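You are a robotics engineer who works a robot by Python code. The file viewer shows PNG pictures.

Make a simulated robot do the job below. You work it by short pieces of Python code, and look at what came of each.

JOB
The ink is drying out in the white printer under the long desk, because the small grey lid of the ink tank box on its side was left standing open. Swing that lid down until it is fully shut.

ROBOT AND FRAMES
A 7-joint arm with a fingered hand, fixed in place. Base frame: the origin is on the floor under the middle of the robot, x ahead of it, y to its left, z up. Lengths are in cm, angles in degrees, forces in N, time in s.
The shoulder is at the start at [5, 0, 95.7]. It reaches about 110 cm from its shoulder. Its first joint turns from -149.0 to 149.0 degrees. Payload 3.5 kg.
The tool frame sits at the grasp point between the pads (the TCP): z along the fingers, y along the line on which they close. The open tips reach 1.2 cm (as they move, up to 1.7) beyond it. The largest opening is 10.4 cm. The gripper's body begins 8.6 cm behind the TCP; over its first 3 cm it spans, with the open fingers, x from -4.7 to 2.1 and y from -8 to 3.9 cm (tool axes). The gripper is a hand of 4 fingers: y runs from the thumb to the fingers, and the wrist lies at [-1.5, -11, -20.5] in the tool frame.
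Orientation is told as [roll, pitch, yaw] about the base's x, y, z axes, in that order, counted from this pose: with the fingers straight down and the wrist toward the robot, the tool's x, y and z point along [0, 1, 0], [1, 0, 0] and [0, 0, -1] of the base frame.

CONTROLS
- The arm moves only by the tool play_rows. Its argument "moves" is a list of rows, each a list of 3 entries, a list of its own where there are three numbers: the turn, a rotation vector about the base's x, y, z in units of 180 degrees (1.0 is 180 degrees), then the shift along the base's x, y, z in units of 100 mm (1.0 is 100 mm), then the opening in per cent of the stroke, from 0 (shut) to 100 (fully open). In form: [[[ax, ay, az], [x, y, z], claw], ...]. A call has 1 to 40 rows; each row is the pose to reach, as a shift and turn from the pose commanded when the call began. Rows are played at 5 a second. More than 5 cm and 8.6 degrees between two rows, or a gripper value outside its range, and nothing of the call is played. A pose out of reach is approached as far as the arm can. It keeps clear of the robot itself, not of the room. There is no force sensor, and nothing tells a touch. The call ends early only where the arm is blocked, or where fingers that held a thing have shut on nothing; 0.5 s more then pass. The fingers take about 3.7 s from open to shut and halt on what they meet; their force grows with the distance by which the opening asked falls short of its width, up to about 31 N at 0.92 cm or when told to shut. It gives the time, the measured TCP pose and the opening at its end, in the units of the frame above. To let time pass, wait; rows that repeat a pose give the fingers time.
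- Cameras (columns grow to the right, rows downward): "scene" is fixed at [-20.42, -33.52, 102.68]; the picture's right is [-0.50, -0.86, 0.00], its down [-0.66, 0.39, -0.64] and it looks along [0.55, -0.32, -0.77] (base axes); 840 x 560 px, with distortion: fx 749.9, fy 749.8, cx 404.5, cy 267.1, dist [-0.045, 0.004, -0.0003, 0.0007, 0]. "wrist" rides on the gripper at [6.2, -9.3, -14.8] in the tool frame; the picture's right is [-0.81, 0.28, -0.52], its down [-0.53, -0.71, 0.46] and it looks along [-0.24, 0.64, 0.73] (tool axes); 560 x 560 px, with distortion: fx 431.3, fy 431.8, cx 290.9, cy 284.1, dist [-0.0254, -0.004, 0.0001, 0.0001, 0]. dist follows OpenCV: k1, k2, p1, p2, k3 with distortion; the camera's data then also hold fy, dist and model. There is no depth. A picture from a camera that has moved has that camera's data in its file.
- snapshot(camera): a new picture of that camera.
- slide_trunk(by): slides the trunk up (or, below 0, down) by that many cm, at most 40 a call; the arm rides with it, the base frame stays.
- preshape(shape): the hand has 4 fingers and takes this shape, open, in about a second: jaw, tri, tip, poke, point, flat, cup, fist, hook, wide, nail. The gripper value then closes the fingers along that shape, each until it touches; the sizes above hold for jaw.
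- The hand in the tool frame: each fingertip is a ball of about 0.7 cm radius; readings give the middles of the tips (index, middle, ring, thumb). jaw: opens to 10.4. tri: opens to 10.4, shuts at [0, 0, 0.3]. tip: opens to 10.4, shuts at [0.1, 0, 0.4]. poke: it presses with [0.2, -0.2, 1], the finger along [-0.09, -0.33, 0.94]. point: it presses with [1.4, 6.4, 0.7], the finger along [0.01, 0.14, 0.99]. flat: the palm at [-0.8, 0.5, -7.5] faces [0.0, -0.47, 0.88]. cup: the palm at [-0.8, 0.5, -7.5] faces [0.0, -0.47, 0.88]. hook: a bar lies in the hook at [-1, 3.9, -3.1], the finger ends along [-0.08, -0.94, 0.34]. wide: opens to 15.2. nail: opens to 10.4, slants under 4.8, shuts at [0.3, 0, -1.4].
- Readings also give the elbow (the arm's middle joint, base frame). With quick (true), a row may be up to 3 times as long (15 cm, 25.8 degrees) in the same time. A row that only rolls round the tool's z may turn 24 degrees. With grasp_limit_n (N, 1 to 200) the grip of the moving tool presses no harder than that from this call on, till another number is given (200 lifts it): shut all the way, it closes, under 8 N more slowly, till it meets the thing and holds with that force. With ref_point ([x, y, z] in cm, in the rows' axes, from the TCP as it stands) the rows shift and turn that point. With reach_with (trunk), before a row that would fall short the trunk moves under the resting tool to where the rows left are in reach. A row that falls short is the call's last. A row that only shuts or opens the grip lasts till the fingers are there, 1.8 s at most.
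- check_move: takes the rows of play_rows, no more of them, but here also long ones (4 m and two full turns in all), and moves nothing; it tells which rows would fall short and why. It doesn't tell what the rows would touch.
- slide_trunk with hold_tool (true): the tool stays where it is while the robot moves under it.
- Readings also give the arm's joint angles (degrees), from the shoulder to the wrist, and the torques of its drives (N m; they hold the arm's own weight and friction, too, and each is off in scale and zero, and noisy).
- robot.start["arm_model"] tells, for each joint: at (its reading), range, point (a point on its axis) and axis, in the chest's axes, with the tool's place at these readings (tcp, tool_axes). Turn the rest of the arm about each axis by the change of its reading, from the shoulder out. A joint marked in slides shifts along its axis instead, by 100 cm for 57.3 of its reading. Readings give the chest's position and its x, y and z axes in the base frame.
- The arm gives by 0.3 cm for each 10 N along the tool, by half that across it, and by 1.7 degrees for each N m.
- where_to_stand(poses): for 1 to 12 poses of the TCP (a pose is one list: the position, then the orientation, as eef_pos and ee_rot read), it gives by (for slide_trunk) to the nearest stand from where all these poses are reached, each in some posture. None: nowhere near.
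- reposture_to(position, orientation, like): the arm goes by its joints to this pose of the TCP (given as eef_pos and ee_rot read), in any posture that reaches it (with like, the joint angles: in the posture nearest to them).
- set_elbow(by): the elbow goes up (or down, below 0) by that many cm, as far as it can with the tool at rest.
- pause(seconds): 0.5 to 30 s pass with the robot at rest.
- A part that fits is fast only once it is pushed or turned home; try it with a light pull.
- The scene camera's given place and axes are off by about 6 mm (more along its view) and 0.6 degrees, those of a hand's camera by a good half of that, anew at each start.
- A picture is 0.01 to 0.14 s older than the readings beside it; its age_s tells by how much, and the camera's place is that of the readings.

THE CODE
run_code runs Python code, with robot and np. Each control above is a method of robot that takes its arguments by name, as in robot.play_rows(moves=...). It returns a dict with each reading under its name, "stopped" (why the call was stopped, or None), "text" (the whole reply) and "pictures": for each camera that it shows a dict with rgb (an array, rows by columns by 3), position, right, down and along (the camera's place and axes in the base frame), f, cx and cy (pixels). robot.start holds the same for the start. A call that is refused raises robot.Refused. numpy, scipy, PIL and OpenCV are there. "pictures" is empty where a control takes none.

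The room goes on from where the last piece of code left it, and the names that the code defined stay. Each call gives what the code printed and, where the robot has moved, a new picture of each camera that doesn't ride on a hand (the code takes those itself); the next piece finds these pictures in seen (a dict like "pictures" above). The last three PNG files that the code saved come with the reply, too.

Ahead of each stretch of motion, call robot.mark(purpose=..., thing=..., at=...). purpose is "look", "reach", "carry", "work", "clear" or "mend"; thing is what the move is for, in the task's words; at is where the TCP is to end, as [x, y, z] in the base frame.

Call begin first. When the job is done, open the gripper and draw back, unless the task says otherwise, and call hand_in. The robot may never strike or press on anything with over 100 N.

Request:
begin()

```text
The code runs in /workdir/runs/start0.
time_s: 0.0
eef_pos: [37.95, -29.31, 59.8]
ee_rot: [0.0, -0.1, 0.0]
finger_gap: 10.39
shape: jaw
fingertips: [[0.69, 5.76, 0.35], [-1.11, 5.91, 0.43], [-2.73, 5.87, -0.04], [-0.01, -5.96, 0.14]]
joint angles: [54.5, 68.1, 0.2, 0.2, 38.8, -51.6, -74.9]
joint torques: [-0.08, 8.29, -12.33, -8.94, 0.5, 0.17, -0.07]
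elbow: [21.46, -23.2, 84.48]
trunk travel left (down, up): [-44.2, 26.8]
chest position: [-0.03, -0.08, 95.6]
chest axes: [[1.0, 0.0004, 0.0008], [-0.0004, 1.0, 0.0], [-0.0008, 0.0, 1.0]]
at 0 s; pictures: scene
```

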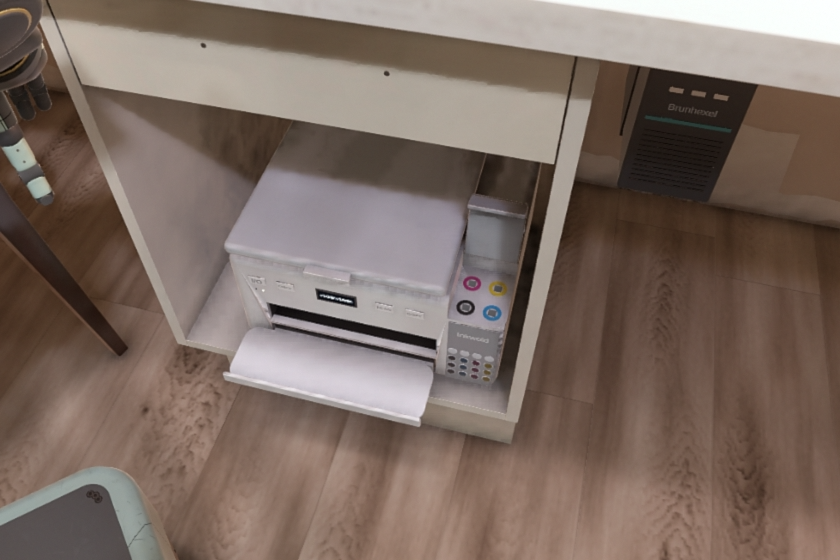

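```python
from PIL import Image
import cv2, json
s=robot.start
print({k:v for k,v in s.items() if k not in('pictures','text')})
p=robot.snapshot(camera='scene')['pictures']['scene']
print({k:v for k,v in p.items() if k!='rgb'})
S0=p
Image.fromarray(p['rgb']).crop((400,130,600,430)).resize((800,1200),Image.BICUBIC).save('a.png')
w=robot.snapshot(camera='wrist')['pictures']['wrist']
print({k:v for k,v in w.items() if k!='rgb'})
W0=w
Image.fromarray(w['rgb']).resize((1120,1120),Image.BICUBIC).save('b.png')
Image.fromarray(p['rgb']).resize((1680,1120),Image.BICUBIC).save('c.png')
```

```text
{'stopped': None, 'time_s': 0.0, 'eef_pos': [37.95, -29.31, 59.8], 'ee_rot': [0.0, -0.1, 0.0], 'finger_gap': 10.39, 'shape': 'jaw', 'fingertips': [[0.69, 5.76, 0.35], [-1.11, 5.91, 0.43], [-2.73, 5.87, -0.04], [-0.01, -5.96, 0.14]], 'joint angles': [54.5, 68.1, 0.2, 0.2, 38.8, -51.6, -74.9], 'joint torques': [-0.08, 8.29, -12.33, -8.94, 0.5, 0.17, -0.07], 'elbow': [21.46, -23.2, 84.48], 'trunk travel left (down, up)': [-44.2, 26.8], 'chest position': [-0.03, -0.08, 95.6], 'chest axes': [[1.0, 0.0004, 0.0008], [-0.0004, 1.0, 0.0], [-0.0008, 0.0, 1.0]], 'arm_model': {'at': [54.53, 68.08, 0.23, 0.23, 38.79, -51.59, -74.86], 'range': [[-147.0, 147.0], [38.0, 138.0], [0.0, 14.0], [0.0, 14.0], [-164.0, 164.0], [-115.0, 115.0], [-172.0, 172.0]], 'point': [[5.06, 0.0, -12.94], [5.07, 0.0, 0.06], [20.35, -21.45, -10.55], [21.64, -23.27, -11.45], [21.64, -23.27, -11.45], [27.02, -30.82, -15.19], [30.93, -30.82, -20.38]], 'axis': [[-0.0008, 0.0, -1.0], [-0.8144, -0.5802, 0.0007], [0.538, -0.7556, -0.3737], [0.538, -0.7556, -0.3737], [0.538, -0.7556, -0.3737], [-0.7709, -0.2618, -0.5806], [0.6014, 0.0011, -0.799]], 'slides': [False, False, True, True, False, False, False], 'tcp': [38.06, -29.3, -35.72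], 'tool_axes': [[-0.0011, 1.0, 0.0005], [1.0, 0.0011, -0.0006], [-0.0006, 0.0005, -1.0]]}}
{'position': array([-20.42, -33.52, 102.68]), 'right': array([-0.5034, -0.864 ,  0.    ]), 'down': array([-0.6635,  0.3866, -0.6406]), 'along': array([ 0.5535, -0.3225, -0.7679]), 'f': 749.9, 'cx': 404.5, 'cy': 267.1, 'fy': 749.8, 'dist': array([-0.045 ,  0.004 , -0.0003,  0.0007,  0.    ]), 'model': 'radial', 'age_s': 0.127}
{'position': array([ 28.63, -23.15,  74.72]), 'right': array([ 0.2753, -0.8103,  0.5173]), 'down': array([-0.7121, -0.5335, -0.4565]), 'along': array([ 0.6458, -0.2426, -0.7239]), 'f': 431.3, 'cx': 290.9, 'cy': 284.1, 'fy': 431.8, 'dist': array([-0.0254, -0.004 ,  0.0001,  0.0001,  0.    ]), 'model': 'radial', 'age_s': 0.12}
at 0 s; pictures: a.png, b.png, c.png
```

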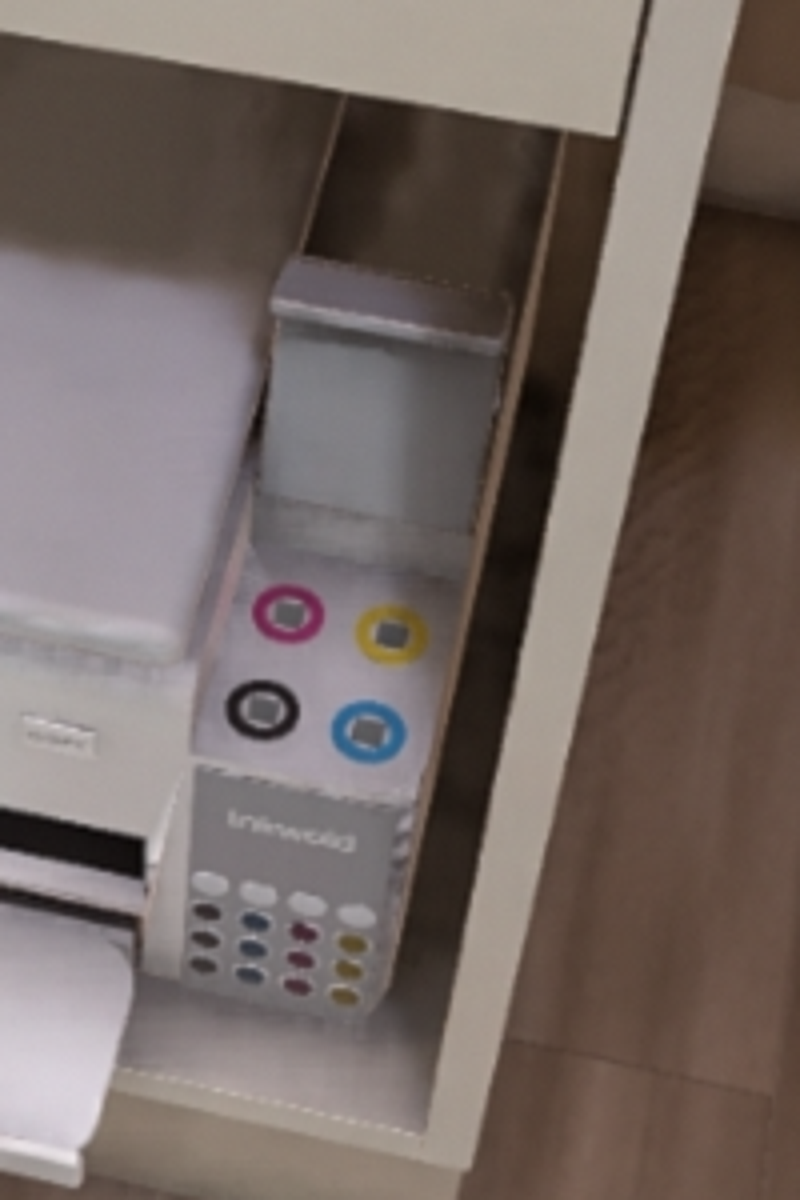

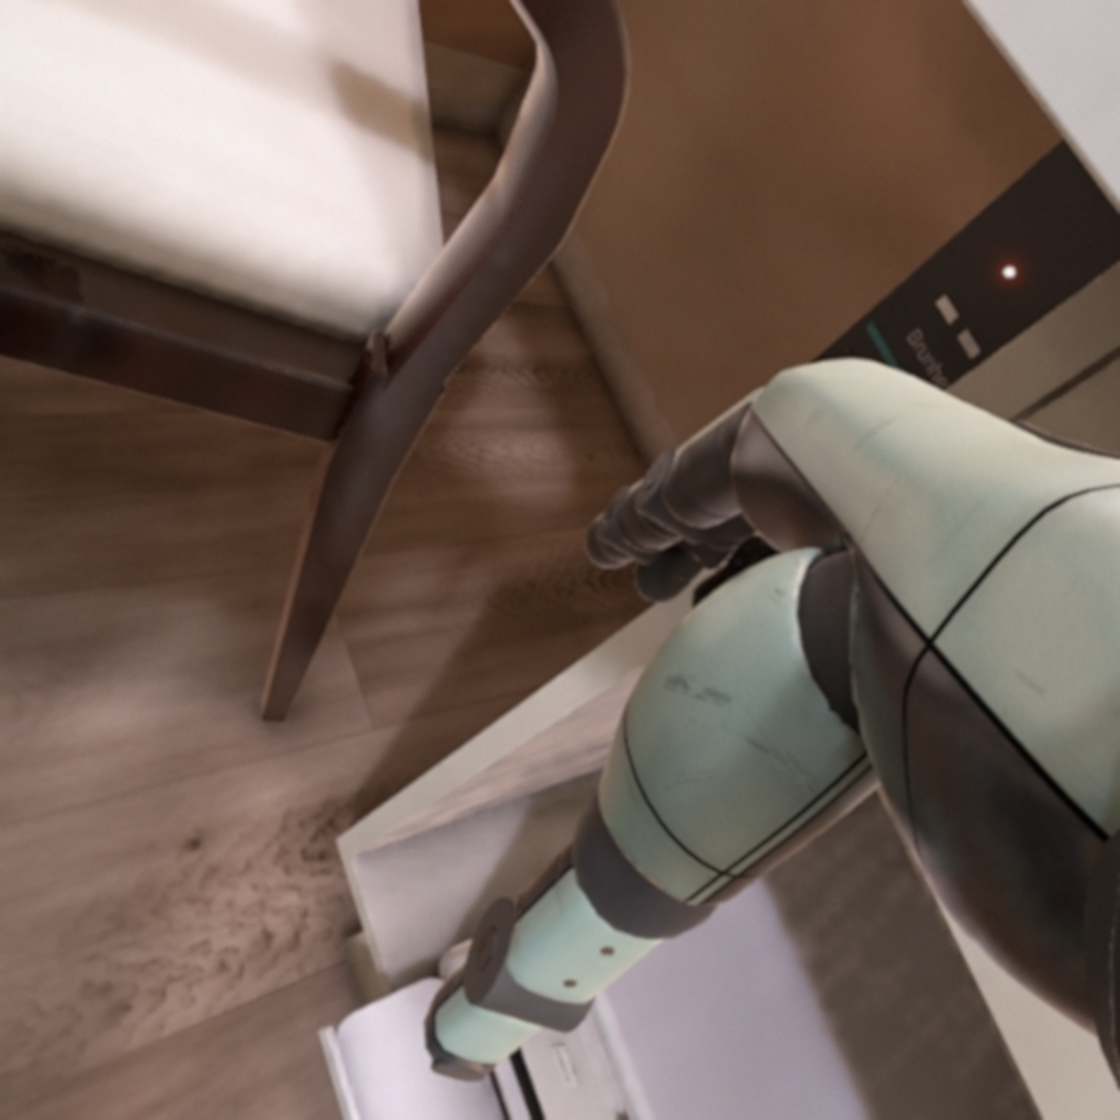

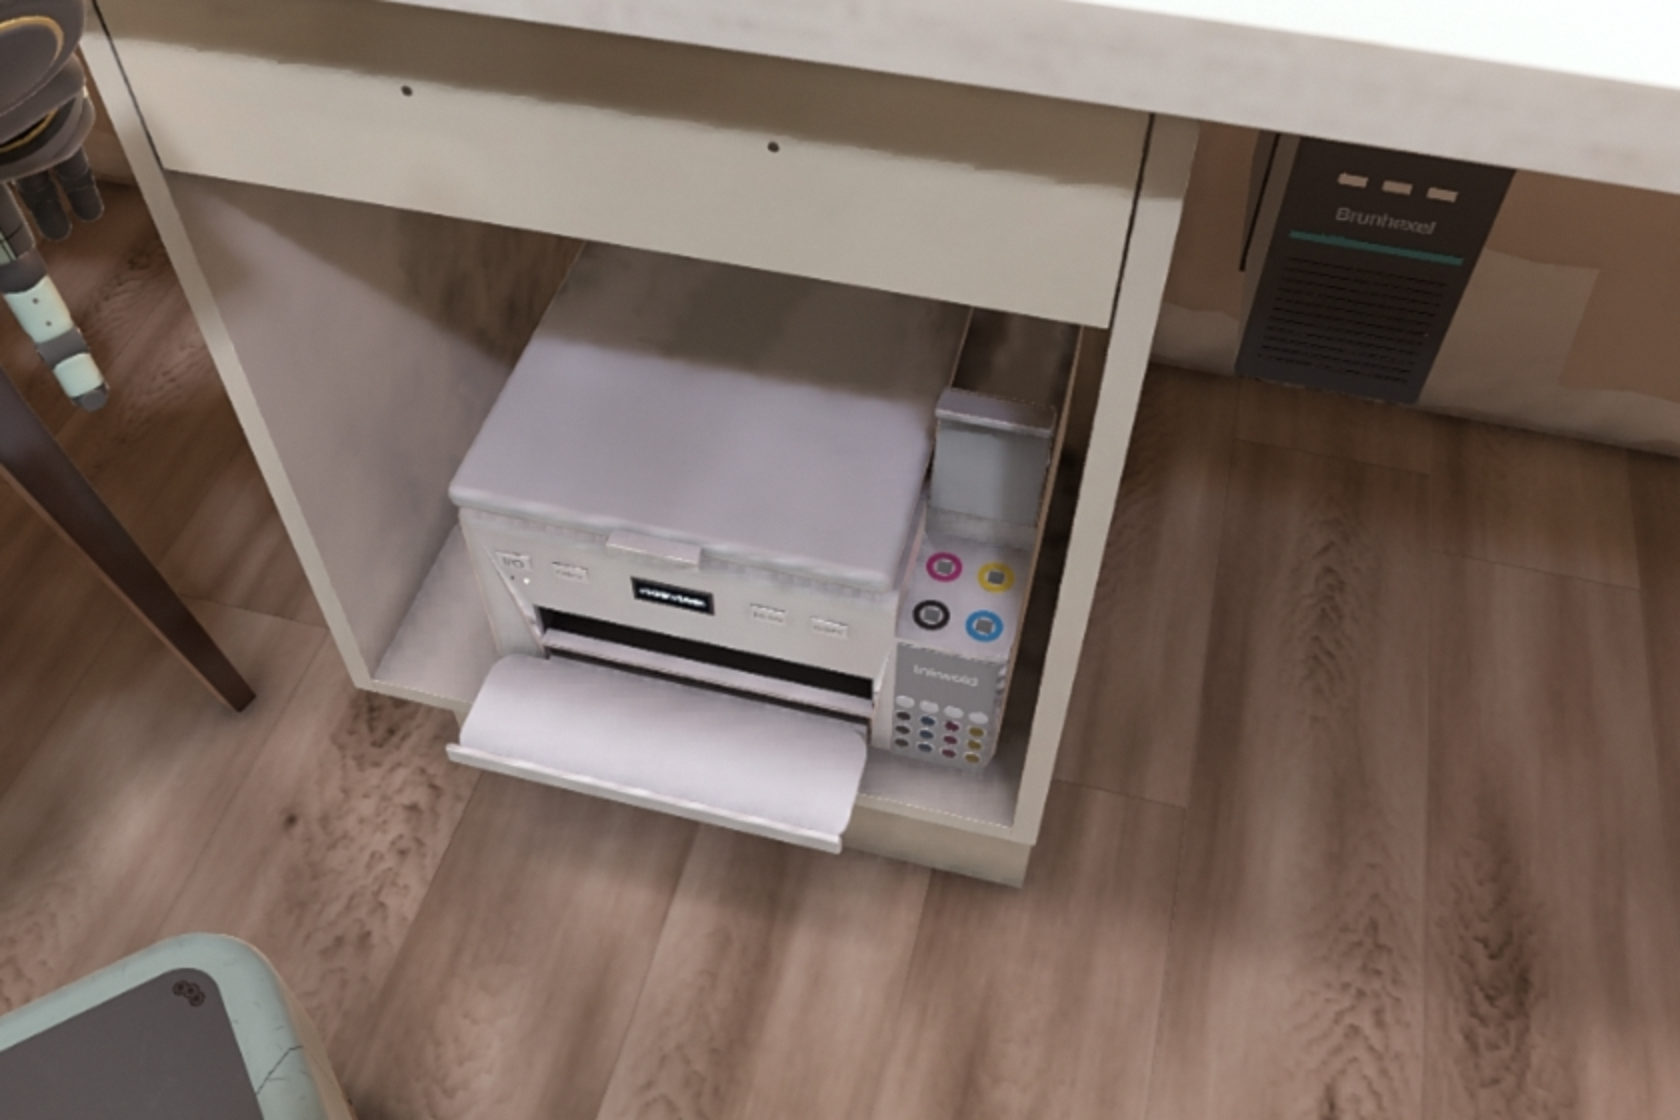

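```python
def ray(c,u,v):
    K=np.array([[c['f'],0,c['cx']],[0,c['fy'],c['cy']],[0,0,1]])
    x,y=cv2.undistortPoints(np.array([[[u,v]]],float),K,np.array(c['dist']))[0,0]
    d=c['right']*x+c['down']*y+c['along']
    return np.array(c['position'],float),d/np.linalg.norm(d)
def proj(c,P):
    P=np.atleast_2d(P)-c['position']
    X=np.stack([P@c['right'],P@c['down'],P@c['along']],1)
    K=np.array([[c['f'],0,c['cx']],[0,c['fy'],c['cy']],[0,0,1]])
    return cv2.projectPoints(X.astype(float),np.zeros(3),np.zeros(3),K,np.array(c['dist']))[0][:,0]
def onz(c,u,v,z):
    o,d=ray(c,u,v); return o+d*(z-o[2])/d[2]
def onpl(c,u,v,p,n):
    o,d=ray(c,u,v); return o+d*((np.array(p)-o)@n)/(d@n)
def tri(*obs):
    A=np.zeros((3,3));b=np.zeros(3);R=[]
    for c,u,v in obs:
        o,d=ray(c,u,v);M=np.eye(3)-np.outer(d,d);A+=M;b+=M@o;R.append((o,M))
    P=np.linalg.solve(A,b)
    return P,[round(float(np.linalg.norm(M@(P-o))),2) for o,M in R]
np.set_printoptions(precision=2,suppress=True)
print('plinth',onz(S0,511,443,0), onz(S0,425,424,0))
print('cab LL',tri((S0,179,343),(W0,169,419)))
print('tray L',tri((S0,223.5,374),(W0,161,515)))
print('chair leg',tri((S0,121,356),(W0,132,360)))
print('base wall',onz(S0,580,184,0),onz(S0,839,228,0))
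Image.fromarray(S0['rgb']).crop((440,170,560,340)).resize((960,1360),Image.LANCZOS).save('a.png')
Image.fromarray(W0['rgb']).crop((130,380,430,560)).resize((1500,900),Image.LANCZOS).save('b.png')
Image.fromarray(S0['rgb']).crop((160,220,380,400)).resize((1320,1080),Image.LANCZOS).save('c.png')
```

```text
plinth [ 15.97 -73.15   0.  ] [ 25.17 -63.69   0.  ]
cab LL (array([ 51.31, -35.45,   8.63]), [0.6, 0.6])
tray L (array([ 38.21, -38.76,  15.36]), [0.67, 0.67])
chair leg (array([ 60.06, -26.51,   0.34]), [0.63, 0.63])
base wall [  54.61 -117.25    0.  ] [  20.53 -152.5     0.  ]
at 0 s; pictures: a.png, b.png, c.png
```

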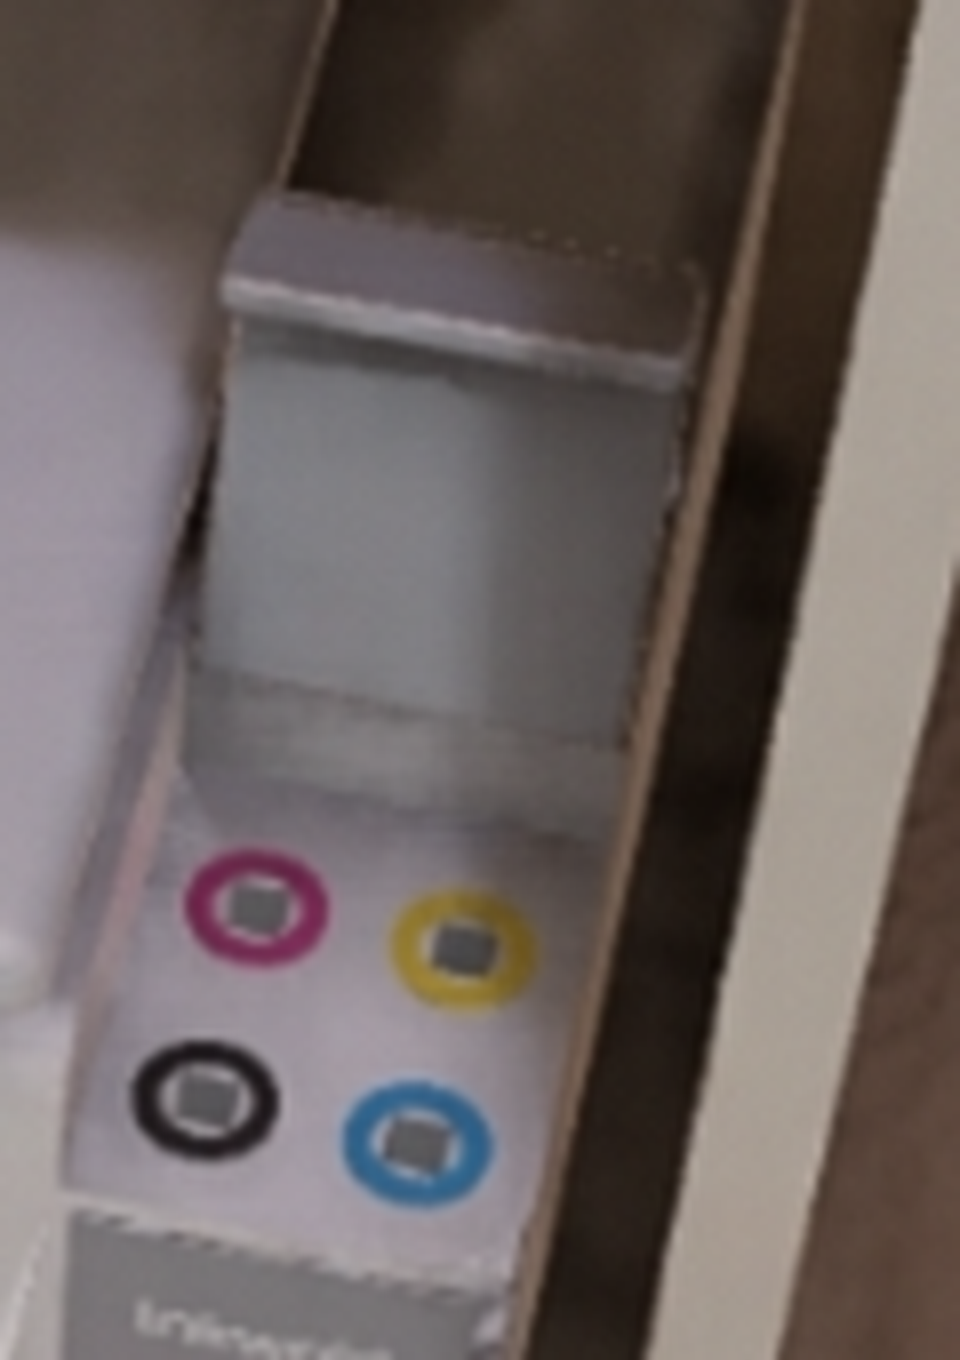

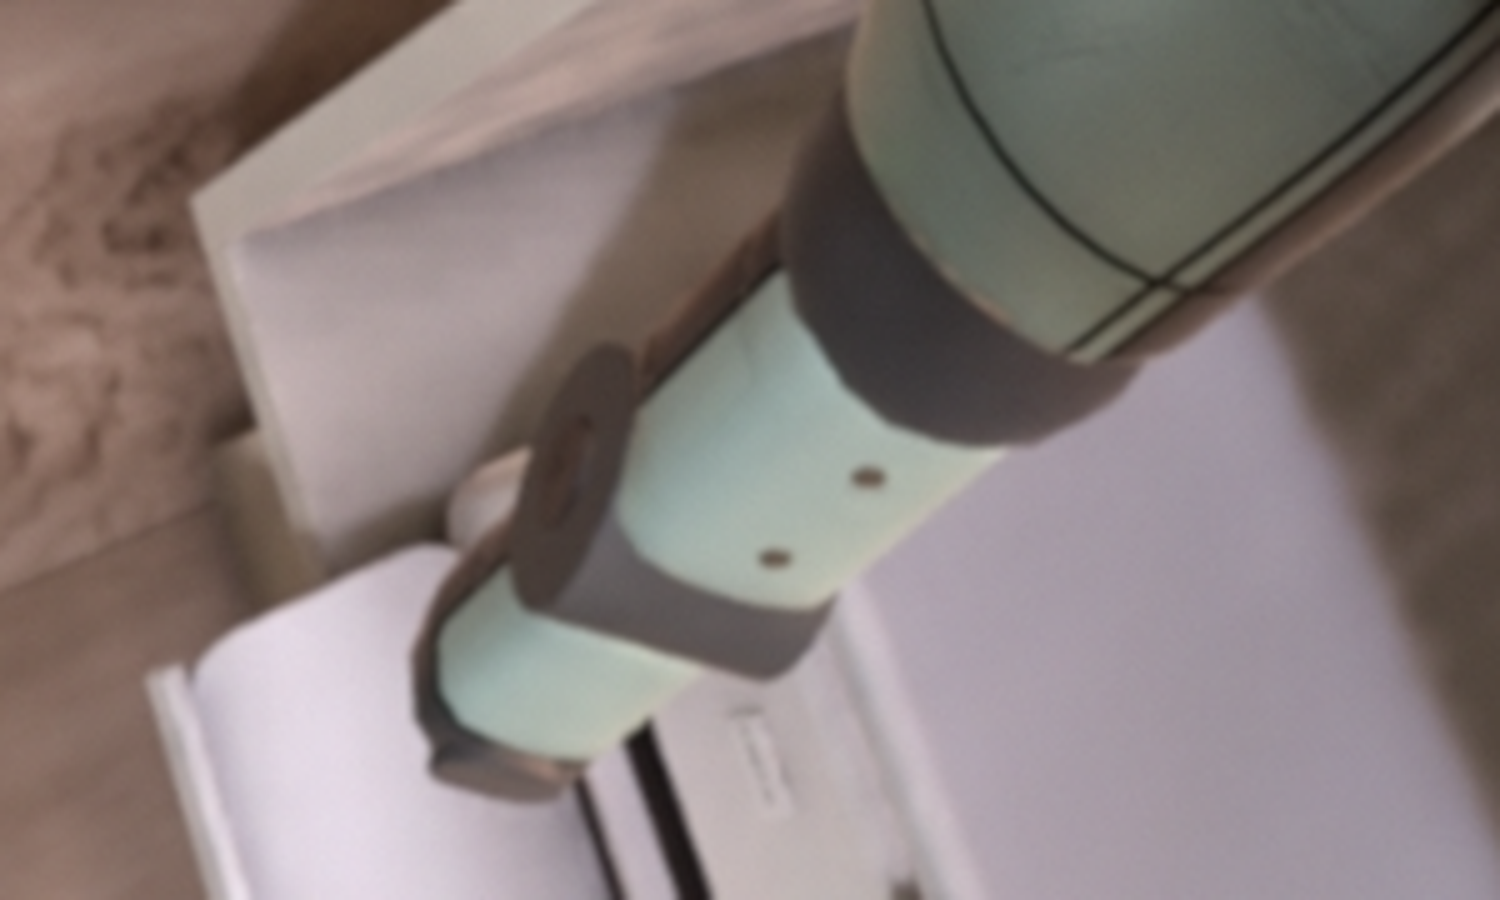

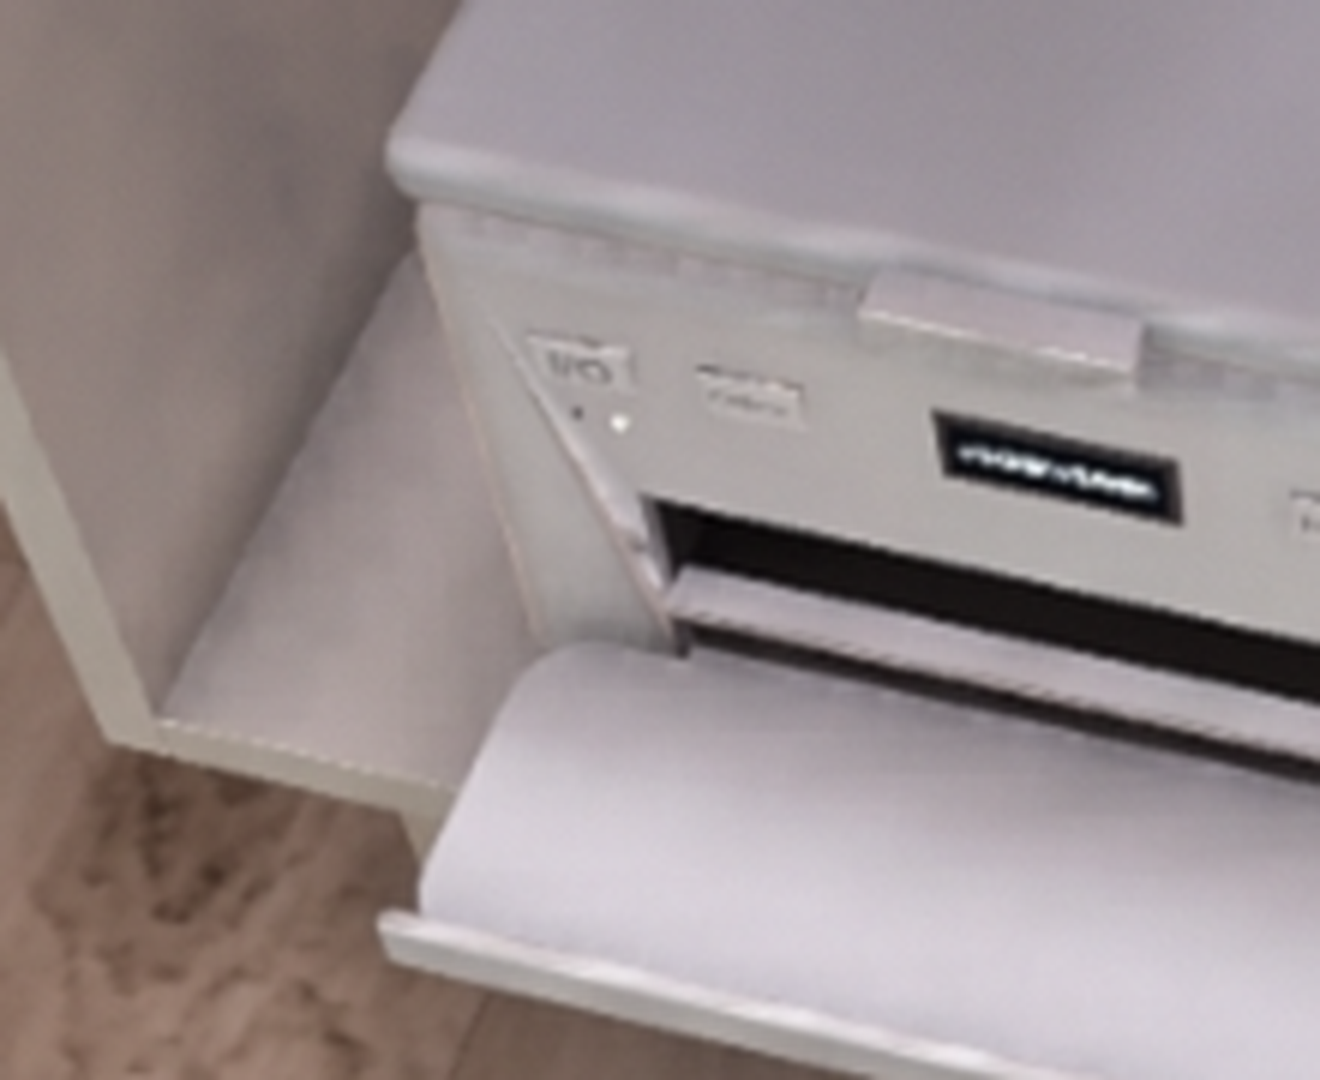

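```python
for z in (8,8.6,9.5):
    a=onz(S0,178.3,343.3,z);b=onz(S0,517.5,422,z);print(z,a,b,np.linalg.norm(b-a),np.degrees(np.arctan2(*(a-b)[[1,0]])))
th=np.radians(46)
er=np.array([-np.cos(th),-np.sin(th),0]);ed=np.array([np.sin(th),-np.cos(th),0]);ez=np.array([0,0,1.])
O=onz(S0,517.5,422,8.6);O[2]=0
Cm=np.stack([er,ed,ez],1)
print(np.linalg.det(Cm))
toC=lambda P:(np.array(P)-O)@Cm
toB=lambda c:O+np.array(c)@Cm.T
print('O',O)
for n,uv in dict(LL=(178.3,343.3),LRin=(506.5,413),drawerBR=(554,164),drawerBL=(81,84),top=(599,61),topin=(576,57)).items():
    print(n,toC(onpl(S0,*uv,O,ed)))
print('plinth',toC(onz(S0,511,443,0)))
for z in (10.4,):
  for n,uv in dict(tankBL=(445,374.5),tankBR=(492,384)).items(): print(n,toC(onz(S0,*uv,z)))
for d in (4,5,6,7):
  print(d)
  for n,uv in dict(tankBL=(445,374.5),tankTL=(448.5,321),tankTR=(502,331),prTL=(226,246),prTR=(444,290)).items(): print(' ',n,toC(onpl(S0,*uv,O+ed*d,ed)))
print('cam',toC(S0['position']),'tcp',toC(s['eef_pos']),'sh',toC([5,0,95.7]))
print(toC(tri((S0,160+750/6,220+395/6),(W0,130+760/5,380+762/5))[0]),tri((S0,160+750/6,220+395/6),(W0,130+760/5,380+762/5)))
```

```text
8 [ 52.11 -35.91   8.  ] [ 15.32 -72.72   8.  ] 52.04631566604547 45.025096772529366
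8.6 [ 51.65 -35.89   8.6 ] [ 15.09 -72.48   8.6 ] 51.71649110542414 45.02509677252936
9.5 [ 50.96 -35.87   9.5 ] [ 14.75 -72.1    9.5 ] 51.22175426449217 45.025096772529366
0.9999999999999999
O [ 15.09 -72.48   0.  ]
LL [-50.91   0.    10.15]
LRin [-1.75  0.   10.42]
drawerBR [-2.24  0.   56.4 ]
drawerBL [-49.91  -0.    57.02]
top [-0.38 -0.   67.78]
topin [-2.21 -0.   67.84]
plinth [-0.13  1.1   0.  ]
tankBL [-11.27   4.07  10.4 ]
tankBR [-4.47  4.12 10.4 ]
4
  tankBL [-11.26   4.    10.52]
  tankTL [-11.36   4.    23.58]
  tankTR [-4.36  4.   23.7 ]
  prTL [-40.96   4.    30.29]
  prTR [-12.21   4.    29.84]
5
  tankBL [-11.4    5.     8.89]
  tankTL [-11.5    5.    22.18]
  tankTR [-4.38  5.   22.3 ]
  prTL [-41.62   5.    29.01]
  prTR [-12.37   5.    28.55]
6
  tankBL [-11.54   6.     7.27]
  tankTL [-11.64   6.    20.79]
  tankTR [-4.4   6.   20.91]
  prTL [-42.29   6.    27.74]
  prTR [-12.52   6.    27.26]
7
  tankBL [-11.68   7.     5.64]
  tankTL [-11.78   7.    19.39]
  tankTR [-4.42  7.   19.51]
  prTL [-42.95   7.    26.46]
  prTR [-12.68   7.    25.98]
cam [ -3.35 -52.61 102.68] tcp [-46.93 -13.54  59.8 ] sh [-45.12 -57.61  95.7 ]
[-33.38   2.69  25.07] (array([ 40.21, -50.33,  25.07]), [0.58, 0.58])
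at 0 s; pictures: none, as the robot has not moved
```

```python
th=np.radians(45.2)
er=np.array([-np.cos(th),-np.sin(th),0]);ed=np.array([np.sin(th),-np.cos(th),0])
Cm=np.stack([er,ed,ez],1)
cp=lambda x,y:(440+(x+.5)/8-.5,170+(y+.5)/8-.5)
for n,uv in dict(FL=cp(65,1200),FR=cp(510,1285),BL=cp(185,765),BR=cp(610,840),mag=cp(257,908),yel=cp(463,948),blk=cp(205,1100),cy=cp(417,1143)).items(): print(n,toC(onz(S0,*uv,23.6)))
for d in (12,13,14,15,16):
  print(d,*[ (n,toC(onpl(S0,*uv,O+ed*d,ed))) for n,uv in dict(hL=cp(195,665),hR=cp(625,750),tL=cp(275,190),tR=cp(705,268),lipL=cp(222,290)).items()])
for n,uv in dict(drawerBR=(554,164),drawerBL=(81,84),top=(599,61),topin=(576,57)).items():
    print(n,toC(onpl(S0,*uv,O,ed)))
for z in (70,72,74,76): print('desk edge',z,toC(onz(S0,599,61,z)),toC(onz(S0,200,4,z)),toC(onz(S0,839,96,z)),'upper',toC(onz(S0,600,9,z+4)))
print(robot.start['text'])
```

```text
FL [-11.56   4.03  23.6 ]
FR [-4.28  4.18 23.6 ]
BL [-11.55  13.55  23.6 ]
BR [-4.2  13.73 23.6 ]
mag [-9.73 10.76 23.6 ]
yel [-6.22 10.79 23.6 ]
blk [-9.77  6.58 23.6 ]
cy [-6.24  6.59 23.6 ]
12 ('hL', array([-11.33,  12.  ,  28.01])) ('hR', array([-4.18, 12.  , 27.98])) ('tL', array([-10.79,  12.  ,  39.08])) ('tR', array([-4.27, 12.  , 39.08])) ('lipL', array([-11.45,  12.  ,  36.77]))
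13 ('hL', array([-11.47,  13.  ,  26.86])) ('hR', array([-4.2 , 13.  , 26.82])) ('tL', array([-10.91,  13.  ,  38.1 ])) ('tR', array([-4.3, 13. , 38.1])) ('lipL', array([-11.59,  13.  ,  35.75]))
14 ('hL', array([-11.6,  14. ,  25.7])) ('hR', array([-4.23, 14.  , 25.67])) ('tL', array([-11.04,  14.  ,  37.12])) ('tR', array([-4.32, 14.  , 37.12])) ('lipL', array([-11.72,  14.  ,  34.73]))
15 ('hL', array([-11.74,  15.  ,  24.55])) ('hR', array([-4.25, 15.  , 24.51])) ('tL', array([-11.17,  15.  ,  36.13])) ('tR', array([-4.35, 15.  , 36.13])) ('lipL', array([-11.86,  15.  ,  33.71]))
16 ('hL', array([-11.87,  16.  ,  23.4 ])) ('hR', array([-4.27, 16.  , 23.35])) ('tL', array([-11.29,  16.  ,  35.15])) ('tR', array([-4.37, 16.  , 35.15])) ('lipL', array([-12.  ,  16.  ,  32.69]))
drawerBR [-2.24  0.   56.37]
drawerBL [-50.54  -0.    56.41]
top [-0.38  0.   67.77]
topin [-2.21 -0.   67.82]
desk edge 70 [-0.53 -3.36 70.  ] [-32.58  -3.5   70.  ] [16.58 -3.03 70.  ] upper [-1.25 -3.04 74.  ]
desk edge 72 [-0.65 -6.38 72.  ] [-30.74  -6.5   72.  ] [15.41 -6.06 72.  ] upper [-1.35 -6.5  76.  ]
desk edge 74 [-0.78 -9.39 74.  ] [-28.91  -9.51  74.  ] [14.23 -9.1  74.  ] upper [-1.44 -9.96 78.  ]
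desk edge 76 [ -0.91 -12.41  76.  ] [-27.08 -12.52  76.  ] [ 13.06 -12.14  76.  ] upper [ -1.54 -13.42  80.  ]
time_s: 0.0
eef_pos: [37.95, -29.31, 59.8]
ee_rot: [0.0, -0.1, 0.0]
finger_gap: 10.39
shape: jaw
fingertips: [[0.69, 5.76, 0.35], [-1.11, 5.91, 0.43], [-2.73, 5.87, -0.04], [-0.01, -5.96, 0.14]]
joint angles: [54.5, 68.1, 0.2, 0.2, 38.8, -51.6, -74.9]
joint torques: [-0.08, 8.29, -12.33, -8.94, 0.5, 0.17, -0.07]
elbow: [21.46, -23.2, 84.48]
trunk travel left (down, up): [-44.2, 26.8]
chest position: [-0.03, -0.08, 95.6]
chest axes: [[1.0, 0.0004, 0.0008], [-0.0004, 1.0, 0.0], [-0.0008, 0.0, 1.0]]
at 0 s; pictures: none, as the robot has not moved
```

```python
from scipy.spatial.transform import Rotation as Rot, Slerp
from scipy.optimize import least_squares
R0=np.array([[0,1,0],[1,0,0],[0,0,-1.]]).T
Rof=lambda e:Rot.from_euler('xyz',e,degrees=True).as_matrix()@R0
am=s['arm_model']
def fk(q):
    T=np.eye(4);pts=[]
    for i in range(7):
        a=np.array(am['axis'][i]);p=np.array(am['point'][i]);dq=np.radians(q[i]-am['at'][i]);M=np.eye(4)
        pts.append(T[:3,:3]@p+T[:3,3])
        if am['slides'][i]: M[:3,3]=a*dq*100
        else:
            M[:3,:3]=Rot.from_rotvec(a*dq).as_matrix();M[:3,3]=p-M[:3,:3]@p
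        T=T@M
    return T[:3,:3]@am['tcp']+T[:3,3],T[:3,:3]@np.array(am['tool_axes']).T,pts
def ik(P,R,q0,ch=95.6):
    def f(q):
        p,r,_=fk(q);return np.r_[p+[0,0,ch]-P,30*Rot.from_matrix(r@R.T).as_rotvec(),q[2]-q[3]]
    return least_squares(f,q0).x
q0=np.array(s['joint angles'])
for e in ([0,-25,-55],[0,-20,-55],[0,-30,-55],[0,-25,-50]):
    print(e);q=q0
    for c in ([-9,-3,41],[-8.3,17.5,39],[-8.3,17,34],[-8.3,8,32.5],[-8.3,6,26.7]):
        P=toB(c);R=Rof(e);q=ik(P,R,q)
        print('  ',c,'wrist',toC(P+R@[-1.5,-11,-20.5]),'cam',toC(P+R@[6.2,-9.3,-14.8]),q)
print(robot.where_to_stand(poses=[list(map(float,toB(c)))+[0,-25,-55] for c in ([-9,-3,41],[-8.3,17.5,39],[-8.3,17,34],[-8.3,8,32.5],[-8.3,6,26.7])])['text'])
```

```text
[0, -25, -55]
   [-9, -3, 41] wrist [-10.82 -21.6   54.93] cam [-17.7  -16.35  50.48] [  87.32   50.6     6.92    6.92  103.23  -29.04 -121.56]
   [-8.3, 17.5, 39] wrist [-10.12  -1.1   52.93] cam [-17.     4.15  48.48] [  75.75   57.29   11.19   11.19   99.33  -18.51 -109.88]
   [-8.3, 17, 34] wrist [-10.12  -1.6   47.93] cam [-17.     3.65  43.48] [  75.97   54.17   11.89   11.89  107.92  -19.42 -119.09]
   [-8.3, 8, 32.5] wrist [-10.12 -10.6   46.43] cam [-17.    -5.35  41.98] [  80.53   49.96   10.46   10.46  111.94  -24.25 -126.43]
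   [-8.3, 6, 26.7] wrist [-10.12 -12.6   40.63] cam [-17.    -7.35  36.18] [  81.7    45.99   11.23   11.23  117.94  -26.72 -133.94]
[0, -20, -55]
   [-9, -3, 41] wrist [-10.6  -20.34  56.5 ] cam [-17.55 -15.48  51.73] [  86.54   52.31    6.89    6.89   90.82  -26.06 -109.36]
   [-8.3, 17.5, 39] wrist [-9.9   0.16 54.5 ] cam [-16.85   5.02  49.73] [ 75.36  58.72  11.24  11.24  78.98 -17.33 -89.87]
   [-8.3, 17, 34] wrist [-9.9  -0.34 49.5 ] cam [-16.85   4.52  44.73] [  75.58   55.56   11.92   11.92   89.06  -17.17 -100.54]
   [-8.3, 8, 32.5] wrist [-9.9  -9.34 48.  ] cam [-16.85  -4.48  43.23] [  80.     51.42   10.43   10.43   97.77  -20.99 -112.54]
   [-8.3, 6, 26.7] wrist [ -9.9  -11.34  42.2 ] cam [-16.85  -6.48  37.43] [  81.13   47.39   11.16   11.16  106.43  -22.68 -122.65]
[0, -30, -55]
   [-9, -3, 41] wrist [-11.03 -22.73  53.25] cam [-17.84 -17.11  49.17] [  88.04   48.9     7.02    7.02  112.98  -33.06 -131.06]
   [-8.3, 17.5, 39] wrist [-10.33  -2.23  51.25] cam [-17.14   3.39  47.17] [  76.1    55.85   11.2    11.2   115.62  -21.59 -125.82]
   [-8.3, 17, 34] wrist [-10.33  -2.73  46.25] cam [-17.14   2.89  42.17] [  76.33   52.77   11.94   11.94  121.81  -23.23 -132.65]
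   [-8.3, 8, 32.5] wrist [-10.33 -11.73  44.75] cam [-17.14  -6.11  40.67] [  81.02   48.5    10.55   10.55  122.32  -28.57 -136.53]
   [-8.3, 6, 26.7] wrist [-10.33 -13.73  38.95] cam [-17.14  -8.11  34.87] [  82.22   44.61   11.36   11.36  126.2   -31.49 -141.97]
[0, -25, -50]
   [-9, -3, 41] wrist [ -9.19 -21.69  54.93] cam [-16.51 -17.06  50.48] [  88.75   51.19    7.16    7.16   96.81  -33.85 -118.79]
   [-8.3, 17.5, 39] wrist [-8.49 -1.19 52.93] cam [-15.81   3.44  48.48] [  76.98   57.59   11.38   11.38   93.67  -23.69 -107.41]
   [-8.3, 17, 34] wrist [-8.49 -1.69 47.93] cam [-15.81   2.94  43.48] [  77.2    54.49   12.08   12.08  100.42  -24.26 -114.94]
   [-8.3, 8, 32.5] wrist [ -8.49 -10.69  46.43] cam [-15.81  -6.06  41.98] [  81.86   50.38   10.66   10.66  104.06  -28.74 -122.17]
   [-8.3, 6, 26.7] wrist [ -8.49 -12.69  40.63] cam [-15.81  -8.06  36.18] [  83.04   46.45   11.42   11.42  109.42  -30.73 -129.25]
by: -30.0
at 0 s; pictures: scene
```

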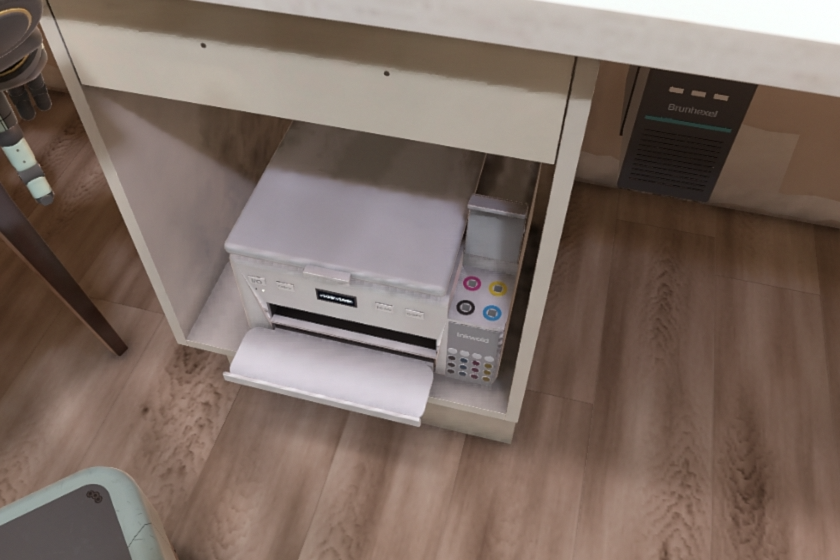

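```python
cur_P=np.array(s['eef_pos']);cur_R=Rof([0,0,0])
def rows_of(poses,claw=100,P0=None,Rc=None):
    P0=cur_P if P0 is None else P0;Rc=cur_R if Rc is None else Rc
    return [[(Rot.from_matrix(R@Rc.T).as_rotvec()/np.pi).tolist(),((P-P0)/10).tolist(),claw] for P,R in poses]
way=[([-9,-3,42],[0,-35,-55]),([-8.3,17.5,39],[0,-35,-55]),([-8.3,17,34],[0,-28,-55]),([-8.3,8,32.5],[0,-20,-55]),([-8.3,6,26.7],[0,-20,-55])]
r=robot.check_move(moves=rows_of([(toB(c),Rof(e)) for c,e in way]))
print(r['text'])
q=q0
for c,e in way:
    P=toB(c);R=Rof(e);q=ik(P,R,q)
    print('  ',c,'wrist',toC(P+R@[-1.5,-11,-20.5]),'cam',toC(P+R@[6.2,-9.3,-14.8]),q)
q=q0
for c,e in way:
    P=toB(c);R=Rof(e);q=ik(P,R,q,75)
    print('  ',c,q)
Image.fromarray(S0['rgb']).crop((0,0,140,220)).resize((840,1320),Image.LANCZOS).save('a.png')
print(proj(S0,[cur_P+cur_R@t for t in s['fingertips']]))
print(proj(W0,[cur_P+cur_R@t for t in s['fingertips']]))
```

```text
would fall short: row 1, 2, 3, 4, 5 (row 1: the arm would meet the robot's body; short by 33.5 cm and 50.0 degrees; the last pose is in reach with the trunk moved by -20.0 cm; with reach_with the robot looks for a place from which the rows are in reach)
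fingertips at the last pose, as now bent (base frame): [[28.9, -75.0, 28.5], [27.6, -76.1, 28.5], [26.2, -76.9, 28.9], [22.1, -66.3, 24.6]]
   [-9, -3, 42] wrist [-11.2  -23.71  52.48] cam [-17.95 -17.75  48.79] [  88.69   47.9     6.99    6.99  119.74  -37.44 -137.33]
   [-8.3, 17.5, 39] wrist [-10.5   -3.21  49.48] cam [-17.25   2.75  45.79] [  76.42   54.41   11.27   11.27  127.24  -25.89 -137.07]
   [-8.3, 17, 34] wrist [-10.25  -2.3   46.94] cam [-17.09   3.18  42.7 ] [  76.19   53.33   11.91   11.91  116.84  -21.57 -127.82]
   [-8.3, 8, 32.5] wrist [-9.9  -9.34 48.  ] cam [-16.85  -4.48  43.23] [  80.     51.42   10.43   10.43   97.77  -20.99 -112.54]
   [-8.3, 6, 26.7] wrist [ -9.9  -11.34  42.2 ] cam [-16.85  -6.48  37.43] [  81.13   47.39   11.16   11.16  106.43  -22.68 -122.65]
   [-9, -3, 42] [  88.71   64.7     3.68    3.68   96.37  -32.1  -109.12]
   [-8.3, 17.5, 39] [  76.43   68.38    8.42    8.42   96.45  -20.49 -103.76]
   [-8.3, 17, 34] [ 76.2   66.75   8.94   8.94  80.6  -19.43 -89.32]
   [-8.3, 8, 32.5] [ 80.01  65.64   7.33   7.33  62.82 -23.53 -74.98]
   [-8.3, 6, 26.7] [ 81.15  60.52   7.66   7.66  74.39 -22.6  -88.11]
[[  2.85 124.4 ]
 [ 22.79 117.66]
 [ 38.73 108.05]
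 [ 38.16 198.77]]
[[304.25 267.52]
 [331.59 284.87]
 [360.81 297.74]
 [236.11 512.7 ]]
at 0 s; pictures: scene, a.png
```

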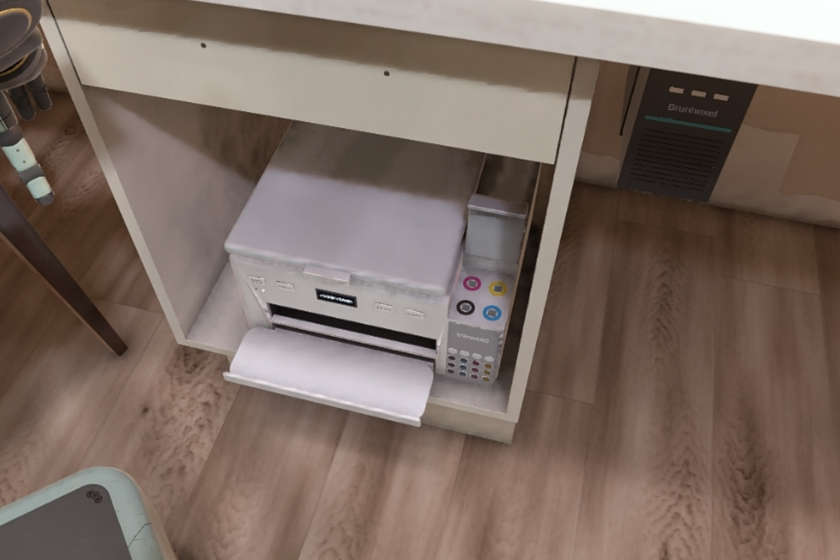

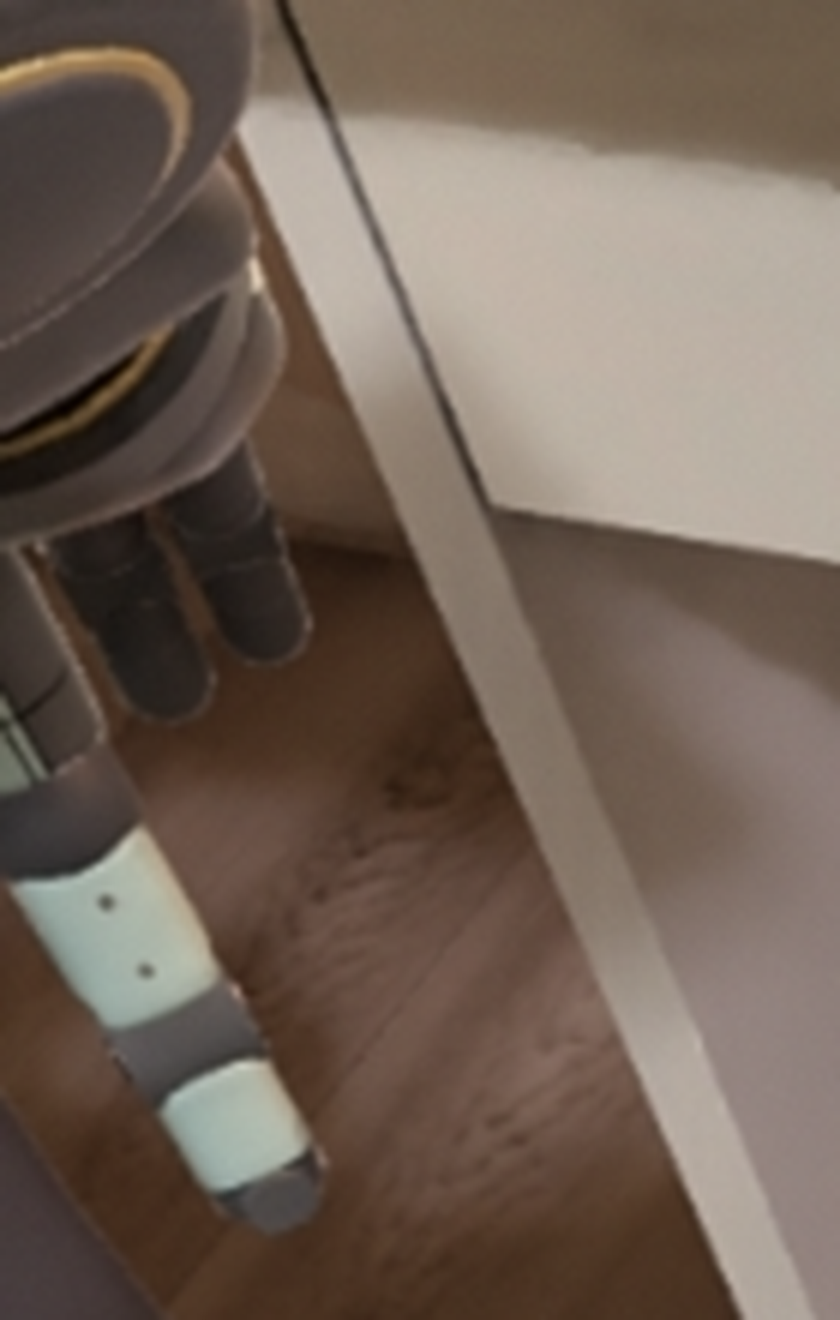

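```python
for z in (15,20,25,30): print(z,onz(S0,110,467,z),onz(S0,135,490,z),onz(S0,0,508,z),onz(S0,160,560,z))
ps=[]
for q2 in (66,64,62,60,58,56,54,52):
    q=q0.copy();q[1]=q2;q[0]=78;q[2]=q[3]=3
    p,R,_=fk(q);ps.append((p+[0,0,95.6],R))
print(robot.check_move(moves=rows_of(ps))['text'])
for c,e in way+[([-8.3,6,25.7],[0,-25,-55])]:
    print(c,e,robot.where_to_stand(poses=[list(map(float,toB(c)))+e])['text'])
```

```text
15 [ 33.14 -21.88  15.  ] [ 28.61 -23.7   15.  ] [34.56 -8.47 15.  ] [ 18.84 -23.58  15.  ]
20 [ 30.08 -22.54  20.  ] [ 25.81 -24.26  20.  ] [31.42 -9.9  20.  ] [ 16.6  -24.14  20.  ]
25 [ 27.03 -23.2   25.  ] [ 23.02 -24.82  25.  ] [ 28.29 -11.33  25.  ] [ 14.36 -24.71  25.  ]
30 [ 23.98 -23.87  30.  ] [ 20.22 -25.38  30.  ] [ 25.15 -12.76  30.  ] [ 12.12 -25.28  30.  ]
would fall short: row 5, 6, 7, 8 (row 5: the arm would meet the robot's body; short by 1.1 cm and 1.0 degrees; the last pose is in reach with the trunk moved by -10.0 cm; with reach_with the robot looks for a place from which the rows are in reach)
fingertips at the last pose, as now bent (base frame): [[28.4, -37.7, 42.5], [27.8, -39.2, 42.0], [27.1, -40.8, 42.0], [17.5, -33.9, 44.3]]
[-9, -3, 42] [0, -35, -55] by: -20.0
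[-8.3, 17.5, 39] [0, -35, -55] by: -30.0
[-8.3, 17, 34] [0, -28, -55] by: -30.0
[-8.3, 8, 32.5] [0, -20, -55] by: -20.0
[-8.3, 6, 26.7] [0, -20, -55] by: -20.0
[-8.3, 6, 25.7] [0, -25, -55] by: -30.0
at 0 s; pictures: scene
```

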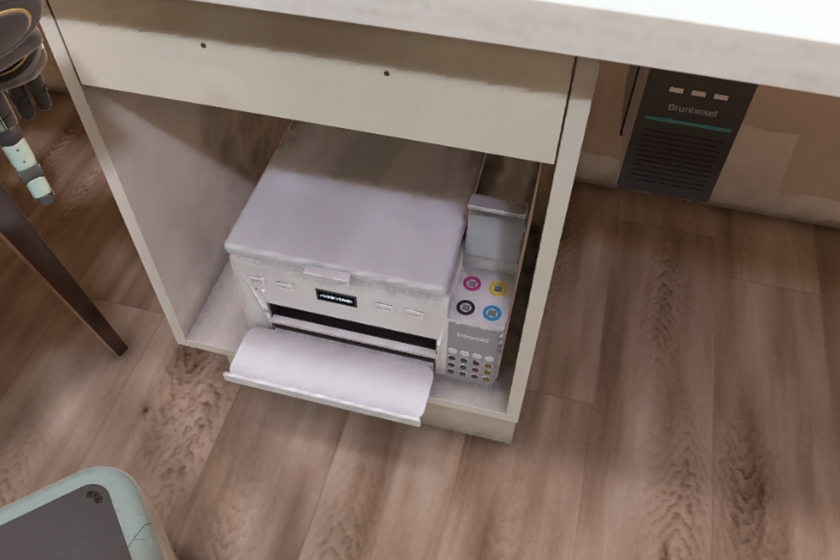

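```python
for ch in (70.6,65.6):
  q=q0;print(ch)
  for c,e in way:
    P=toB(c);R=Rof(e);q=ik(P,R,q,ch)
    print('  ',c,q)
  q=q0
  Pa=cur_P+[0,0,ch-95.6];Pb=toB([-9,0,40]);sl=Slerp([0,1],Rot.from_matrix([cur_R,Rof([0,-35,-55])]))
  for t in np.linspace(0,1,9):
    P=Pa+(Pb-Pa)*t;R=sl(t).as_matrix();q=ik(P,R,q,ch);print('   t',t,toC(P),q)
# chair
print('chair seat corner',[onz(W0,188,170,z) for z in (40,45,48)])
print('chair seat left',[onz(W0,0,115,z) for z in (40,45,48)])
print('chair back',[onz(W0,312,40,z) for z in (50,60,65)])
```

```text
70.6
   [-9, -3, 42] [  88.71   69.17    3.19    3.19   89.23  -31.88 -100.7 ]
   [-8.3, 17.5, 39] [ 76.44  71.83   8.     8.    87.17 -20.38 -93.87]
   [-8.3, 17, 34] [ 76.21  70.08   8.48   8.48  71.63 -20.23 -79.78]
   [-8.3, 8, 32.5] [ 80.02  69.24   6.84   6.84  56.01 -25.36 -67.5 ]
   [-8.3, 6, 26.7] [ 81.15  63.92   7.08   7.08  66.9  -23.73 -79.96]
   t 0.0 [-46.73 -14.2   34.8 ] [ 54.67  67.92   0.22   0.22  38.92 -51.48 -75.1 ]
   t 0.125 [-42.02 -12.42  35.45] [ 61.2   67.83   0.3    0.3   43.77 -48.97 -79.27]
   t 0.25 [-37.3  -10.65  36.1 ] [ 67.07  67.78   0.53   0.53  49.19 -46.64 -83.15]
   t 0.375 [-32.58  -8.87  36.75] [ 72.17  67.75   0.89   0.89  55.06 -44.33 -86.66]
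   t 0.5 [-27.87  -7.1   37.4 ] [ 76.46  67.74   1.35   1.35  61.32 -41.9  -89.8 ]
   t 0.625 [-23.15  -5.32  38.05] [ 79.96  67.75   1.9    1.9   68.   -39.24 -92.73]
   t 0.75 [-18.43  -3.55  38.7 ] [ 82.72  67.79   2.53   2.53  75.19 -36.3  -95.67]
   t 0.875 [-13.72  -1.77  39.35] [ 84.81  67.87   3.23   3.23  83.11 -33.09 -98.95]
   t 1.0 [-9. -0. 40.] [  86.32   68.01    3.99    3.99   92.08  -29.67 -103.  ]
65.6
   [-9, -3, 42] [ 88.72  74.57   2.74   2.74  80.63 -32.37 -90.56]
   [-8.3, 17.5, 39] [ 76.44  75.92   7.6    7.6   76.42 -20.97 -82.37]
   [-8.3, 17, 34] [ 76.21  74.04   8.04   8.04  62.13 -21.8  -69.62]
   [-8.3, 8, 32.5] [ 80.02  73.54   6.38   6.38  49.19 -27.99 -59.88]
   [-8.3, 6, 26.7] [ 81.15  68.02   6.49   6.49  58.93 -25.6  -71.19]
   t 0.0 [-46.73 -14.2   29.8 ] [ 54.67  67.92   0.22   0.22  38.92 -51.48 -75.1 ]
   t 0.125 [-42.02 -12.42  31.07] [ 61.2   68.64   0.23   0.23  43.29 -49.56 -78.53]
   t 0.25 [-37.3  -10.65  32.35] [ 67.07  69.38   0.4    0.4   48.08 -47.7  -81.52]
   t 0.375 [-32.58  -8.87  33.62] [ 72.18  70.1    0.69   0.69  53.16 -45.71 -83.97]
   t 0.5 [-27.87  -7.1   34.9 ] [ 76.47  70.77   1.1    1.1   58.48 -43.42 -85.94]
   t 0.625 [-23.15  -5.32  36.17] [ 79.97  71.39   1.59   1.59  64.03 -40.72 -87.56]
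   t 0.75 [-18.43  -3.55  37.45] [ 82.73  71.98   2.16   2.16  69.87 -37.56 -89.02]
   t 0.875 [-13.72  -1.77  38.73] [ 84.82  72.54   2.8    2.8   76.16 -33.93 -90.63]
   t 1.0 [-9. -0. 40.] [ 86.33  73.1    3.51   3.51  83.17 -29.89 -92.75]
chair seat corner [array([ 65.36, -18.71,  40.  ]), array([ 60.07, -19.35,  45.  ]), array([ 56.89, -19.74,  48.  ])]
chair seat left [array([57.3 , -2.77, 40.  ]), array([53.17, -5.7 , 45.  ]), array([50.69, -7.46, 48.  ])]
chair back [array([ 88.77, -21.92,  50.  ]), array([ 64.44, -22.42,  60.  ]), array([ 52.28, -22.67,  65.  ])]
at 0 s; pictures: none, as the robot has not moved
```

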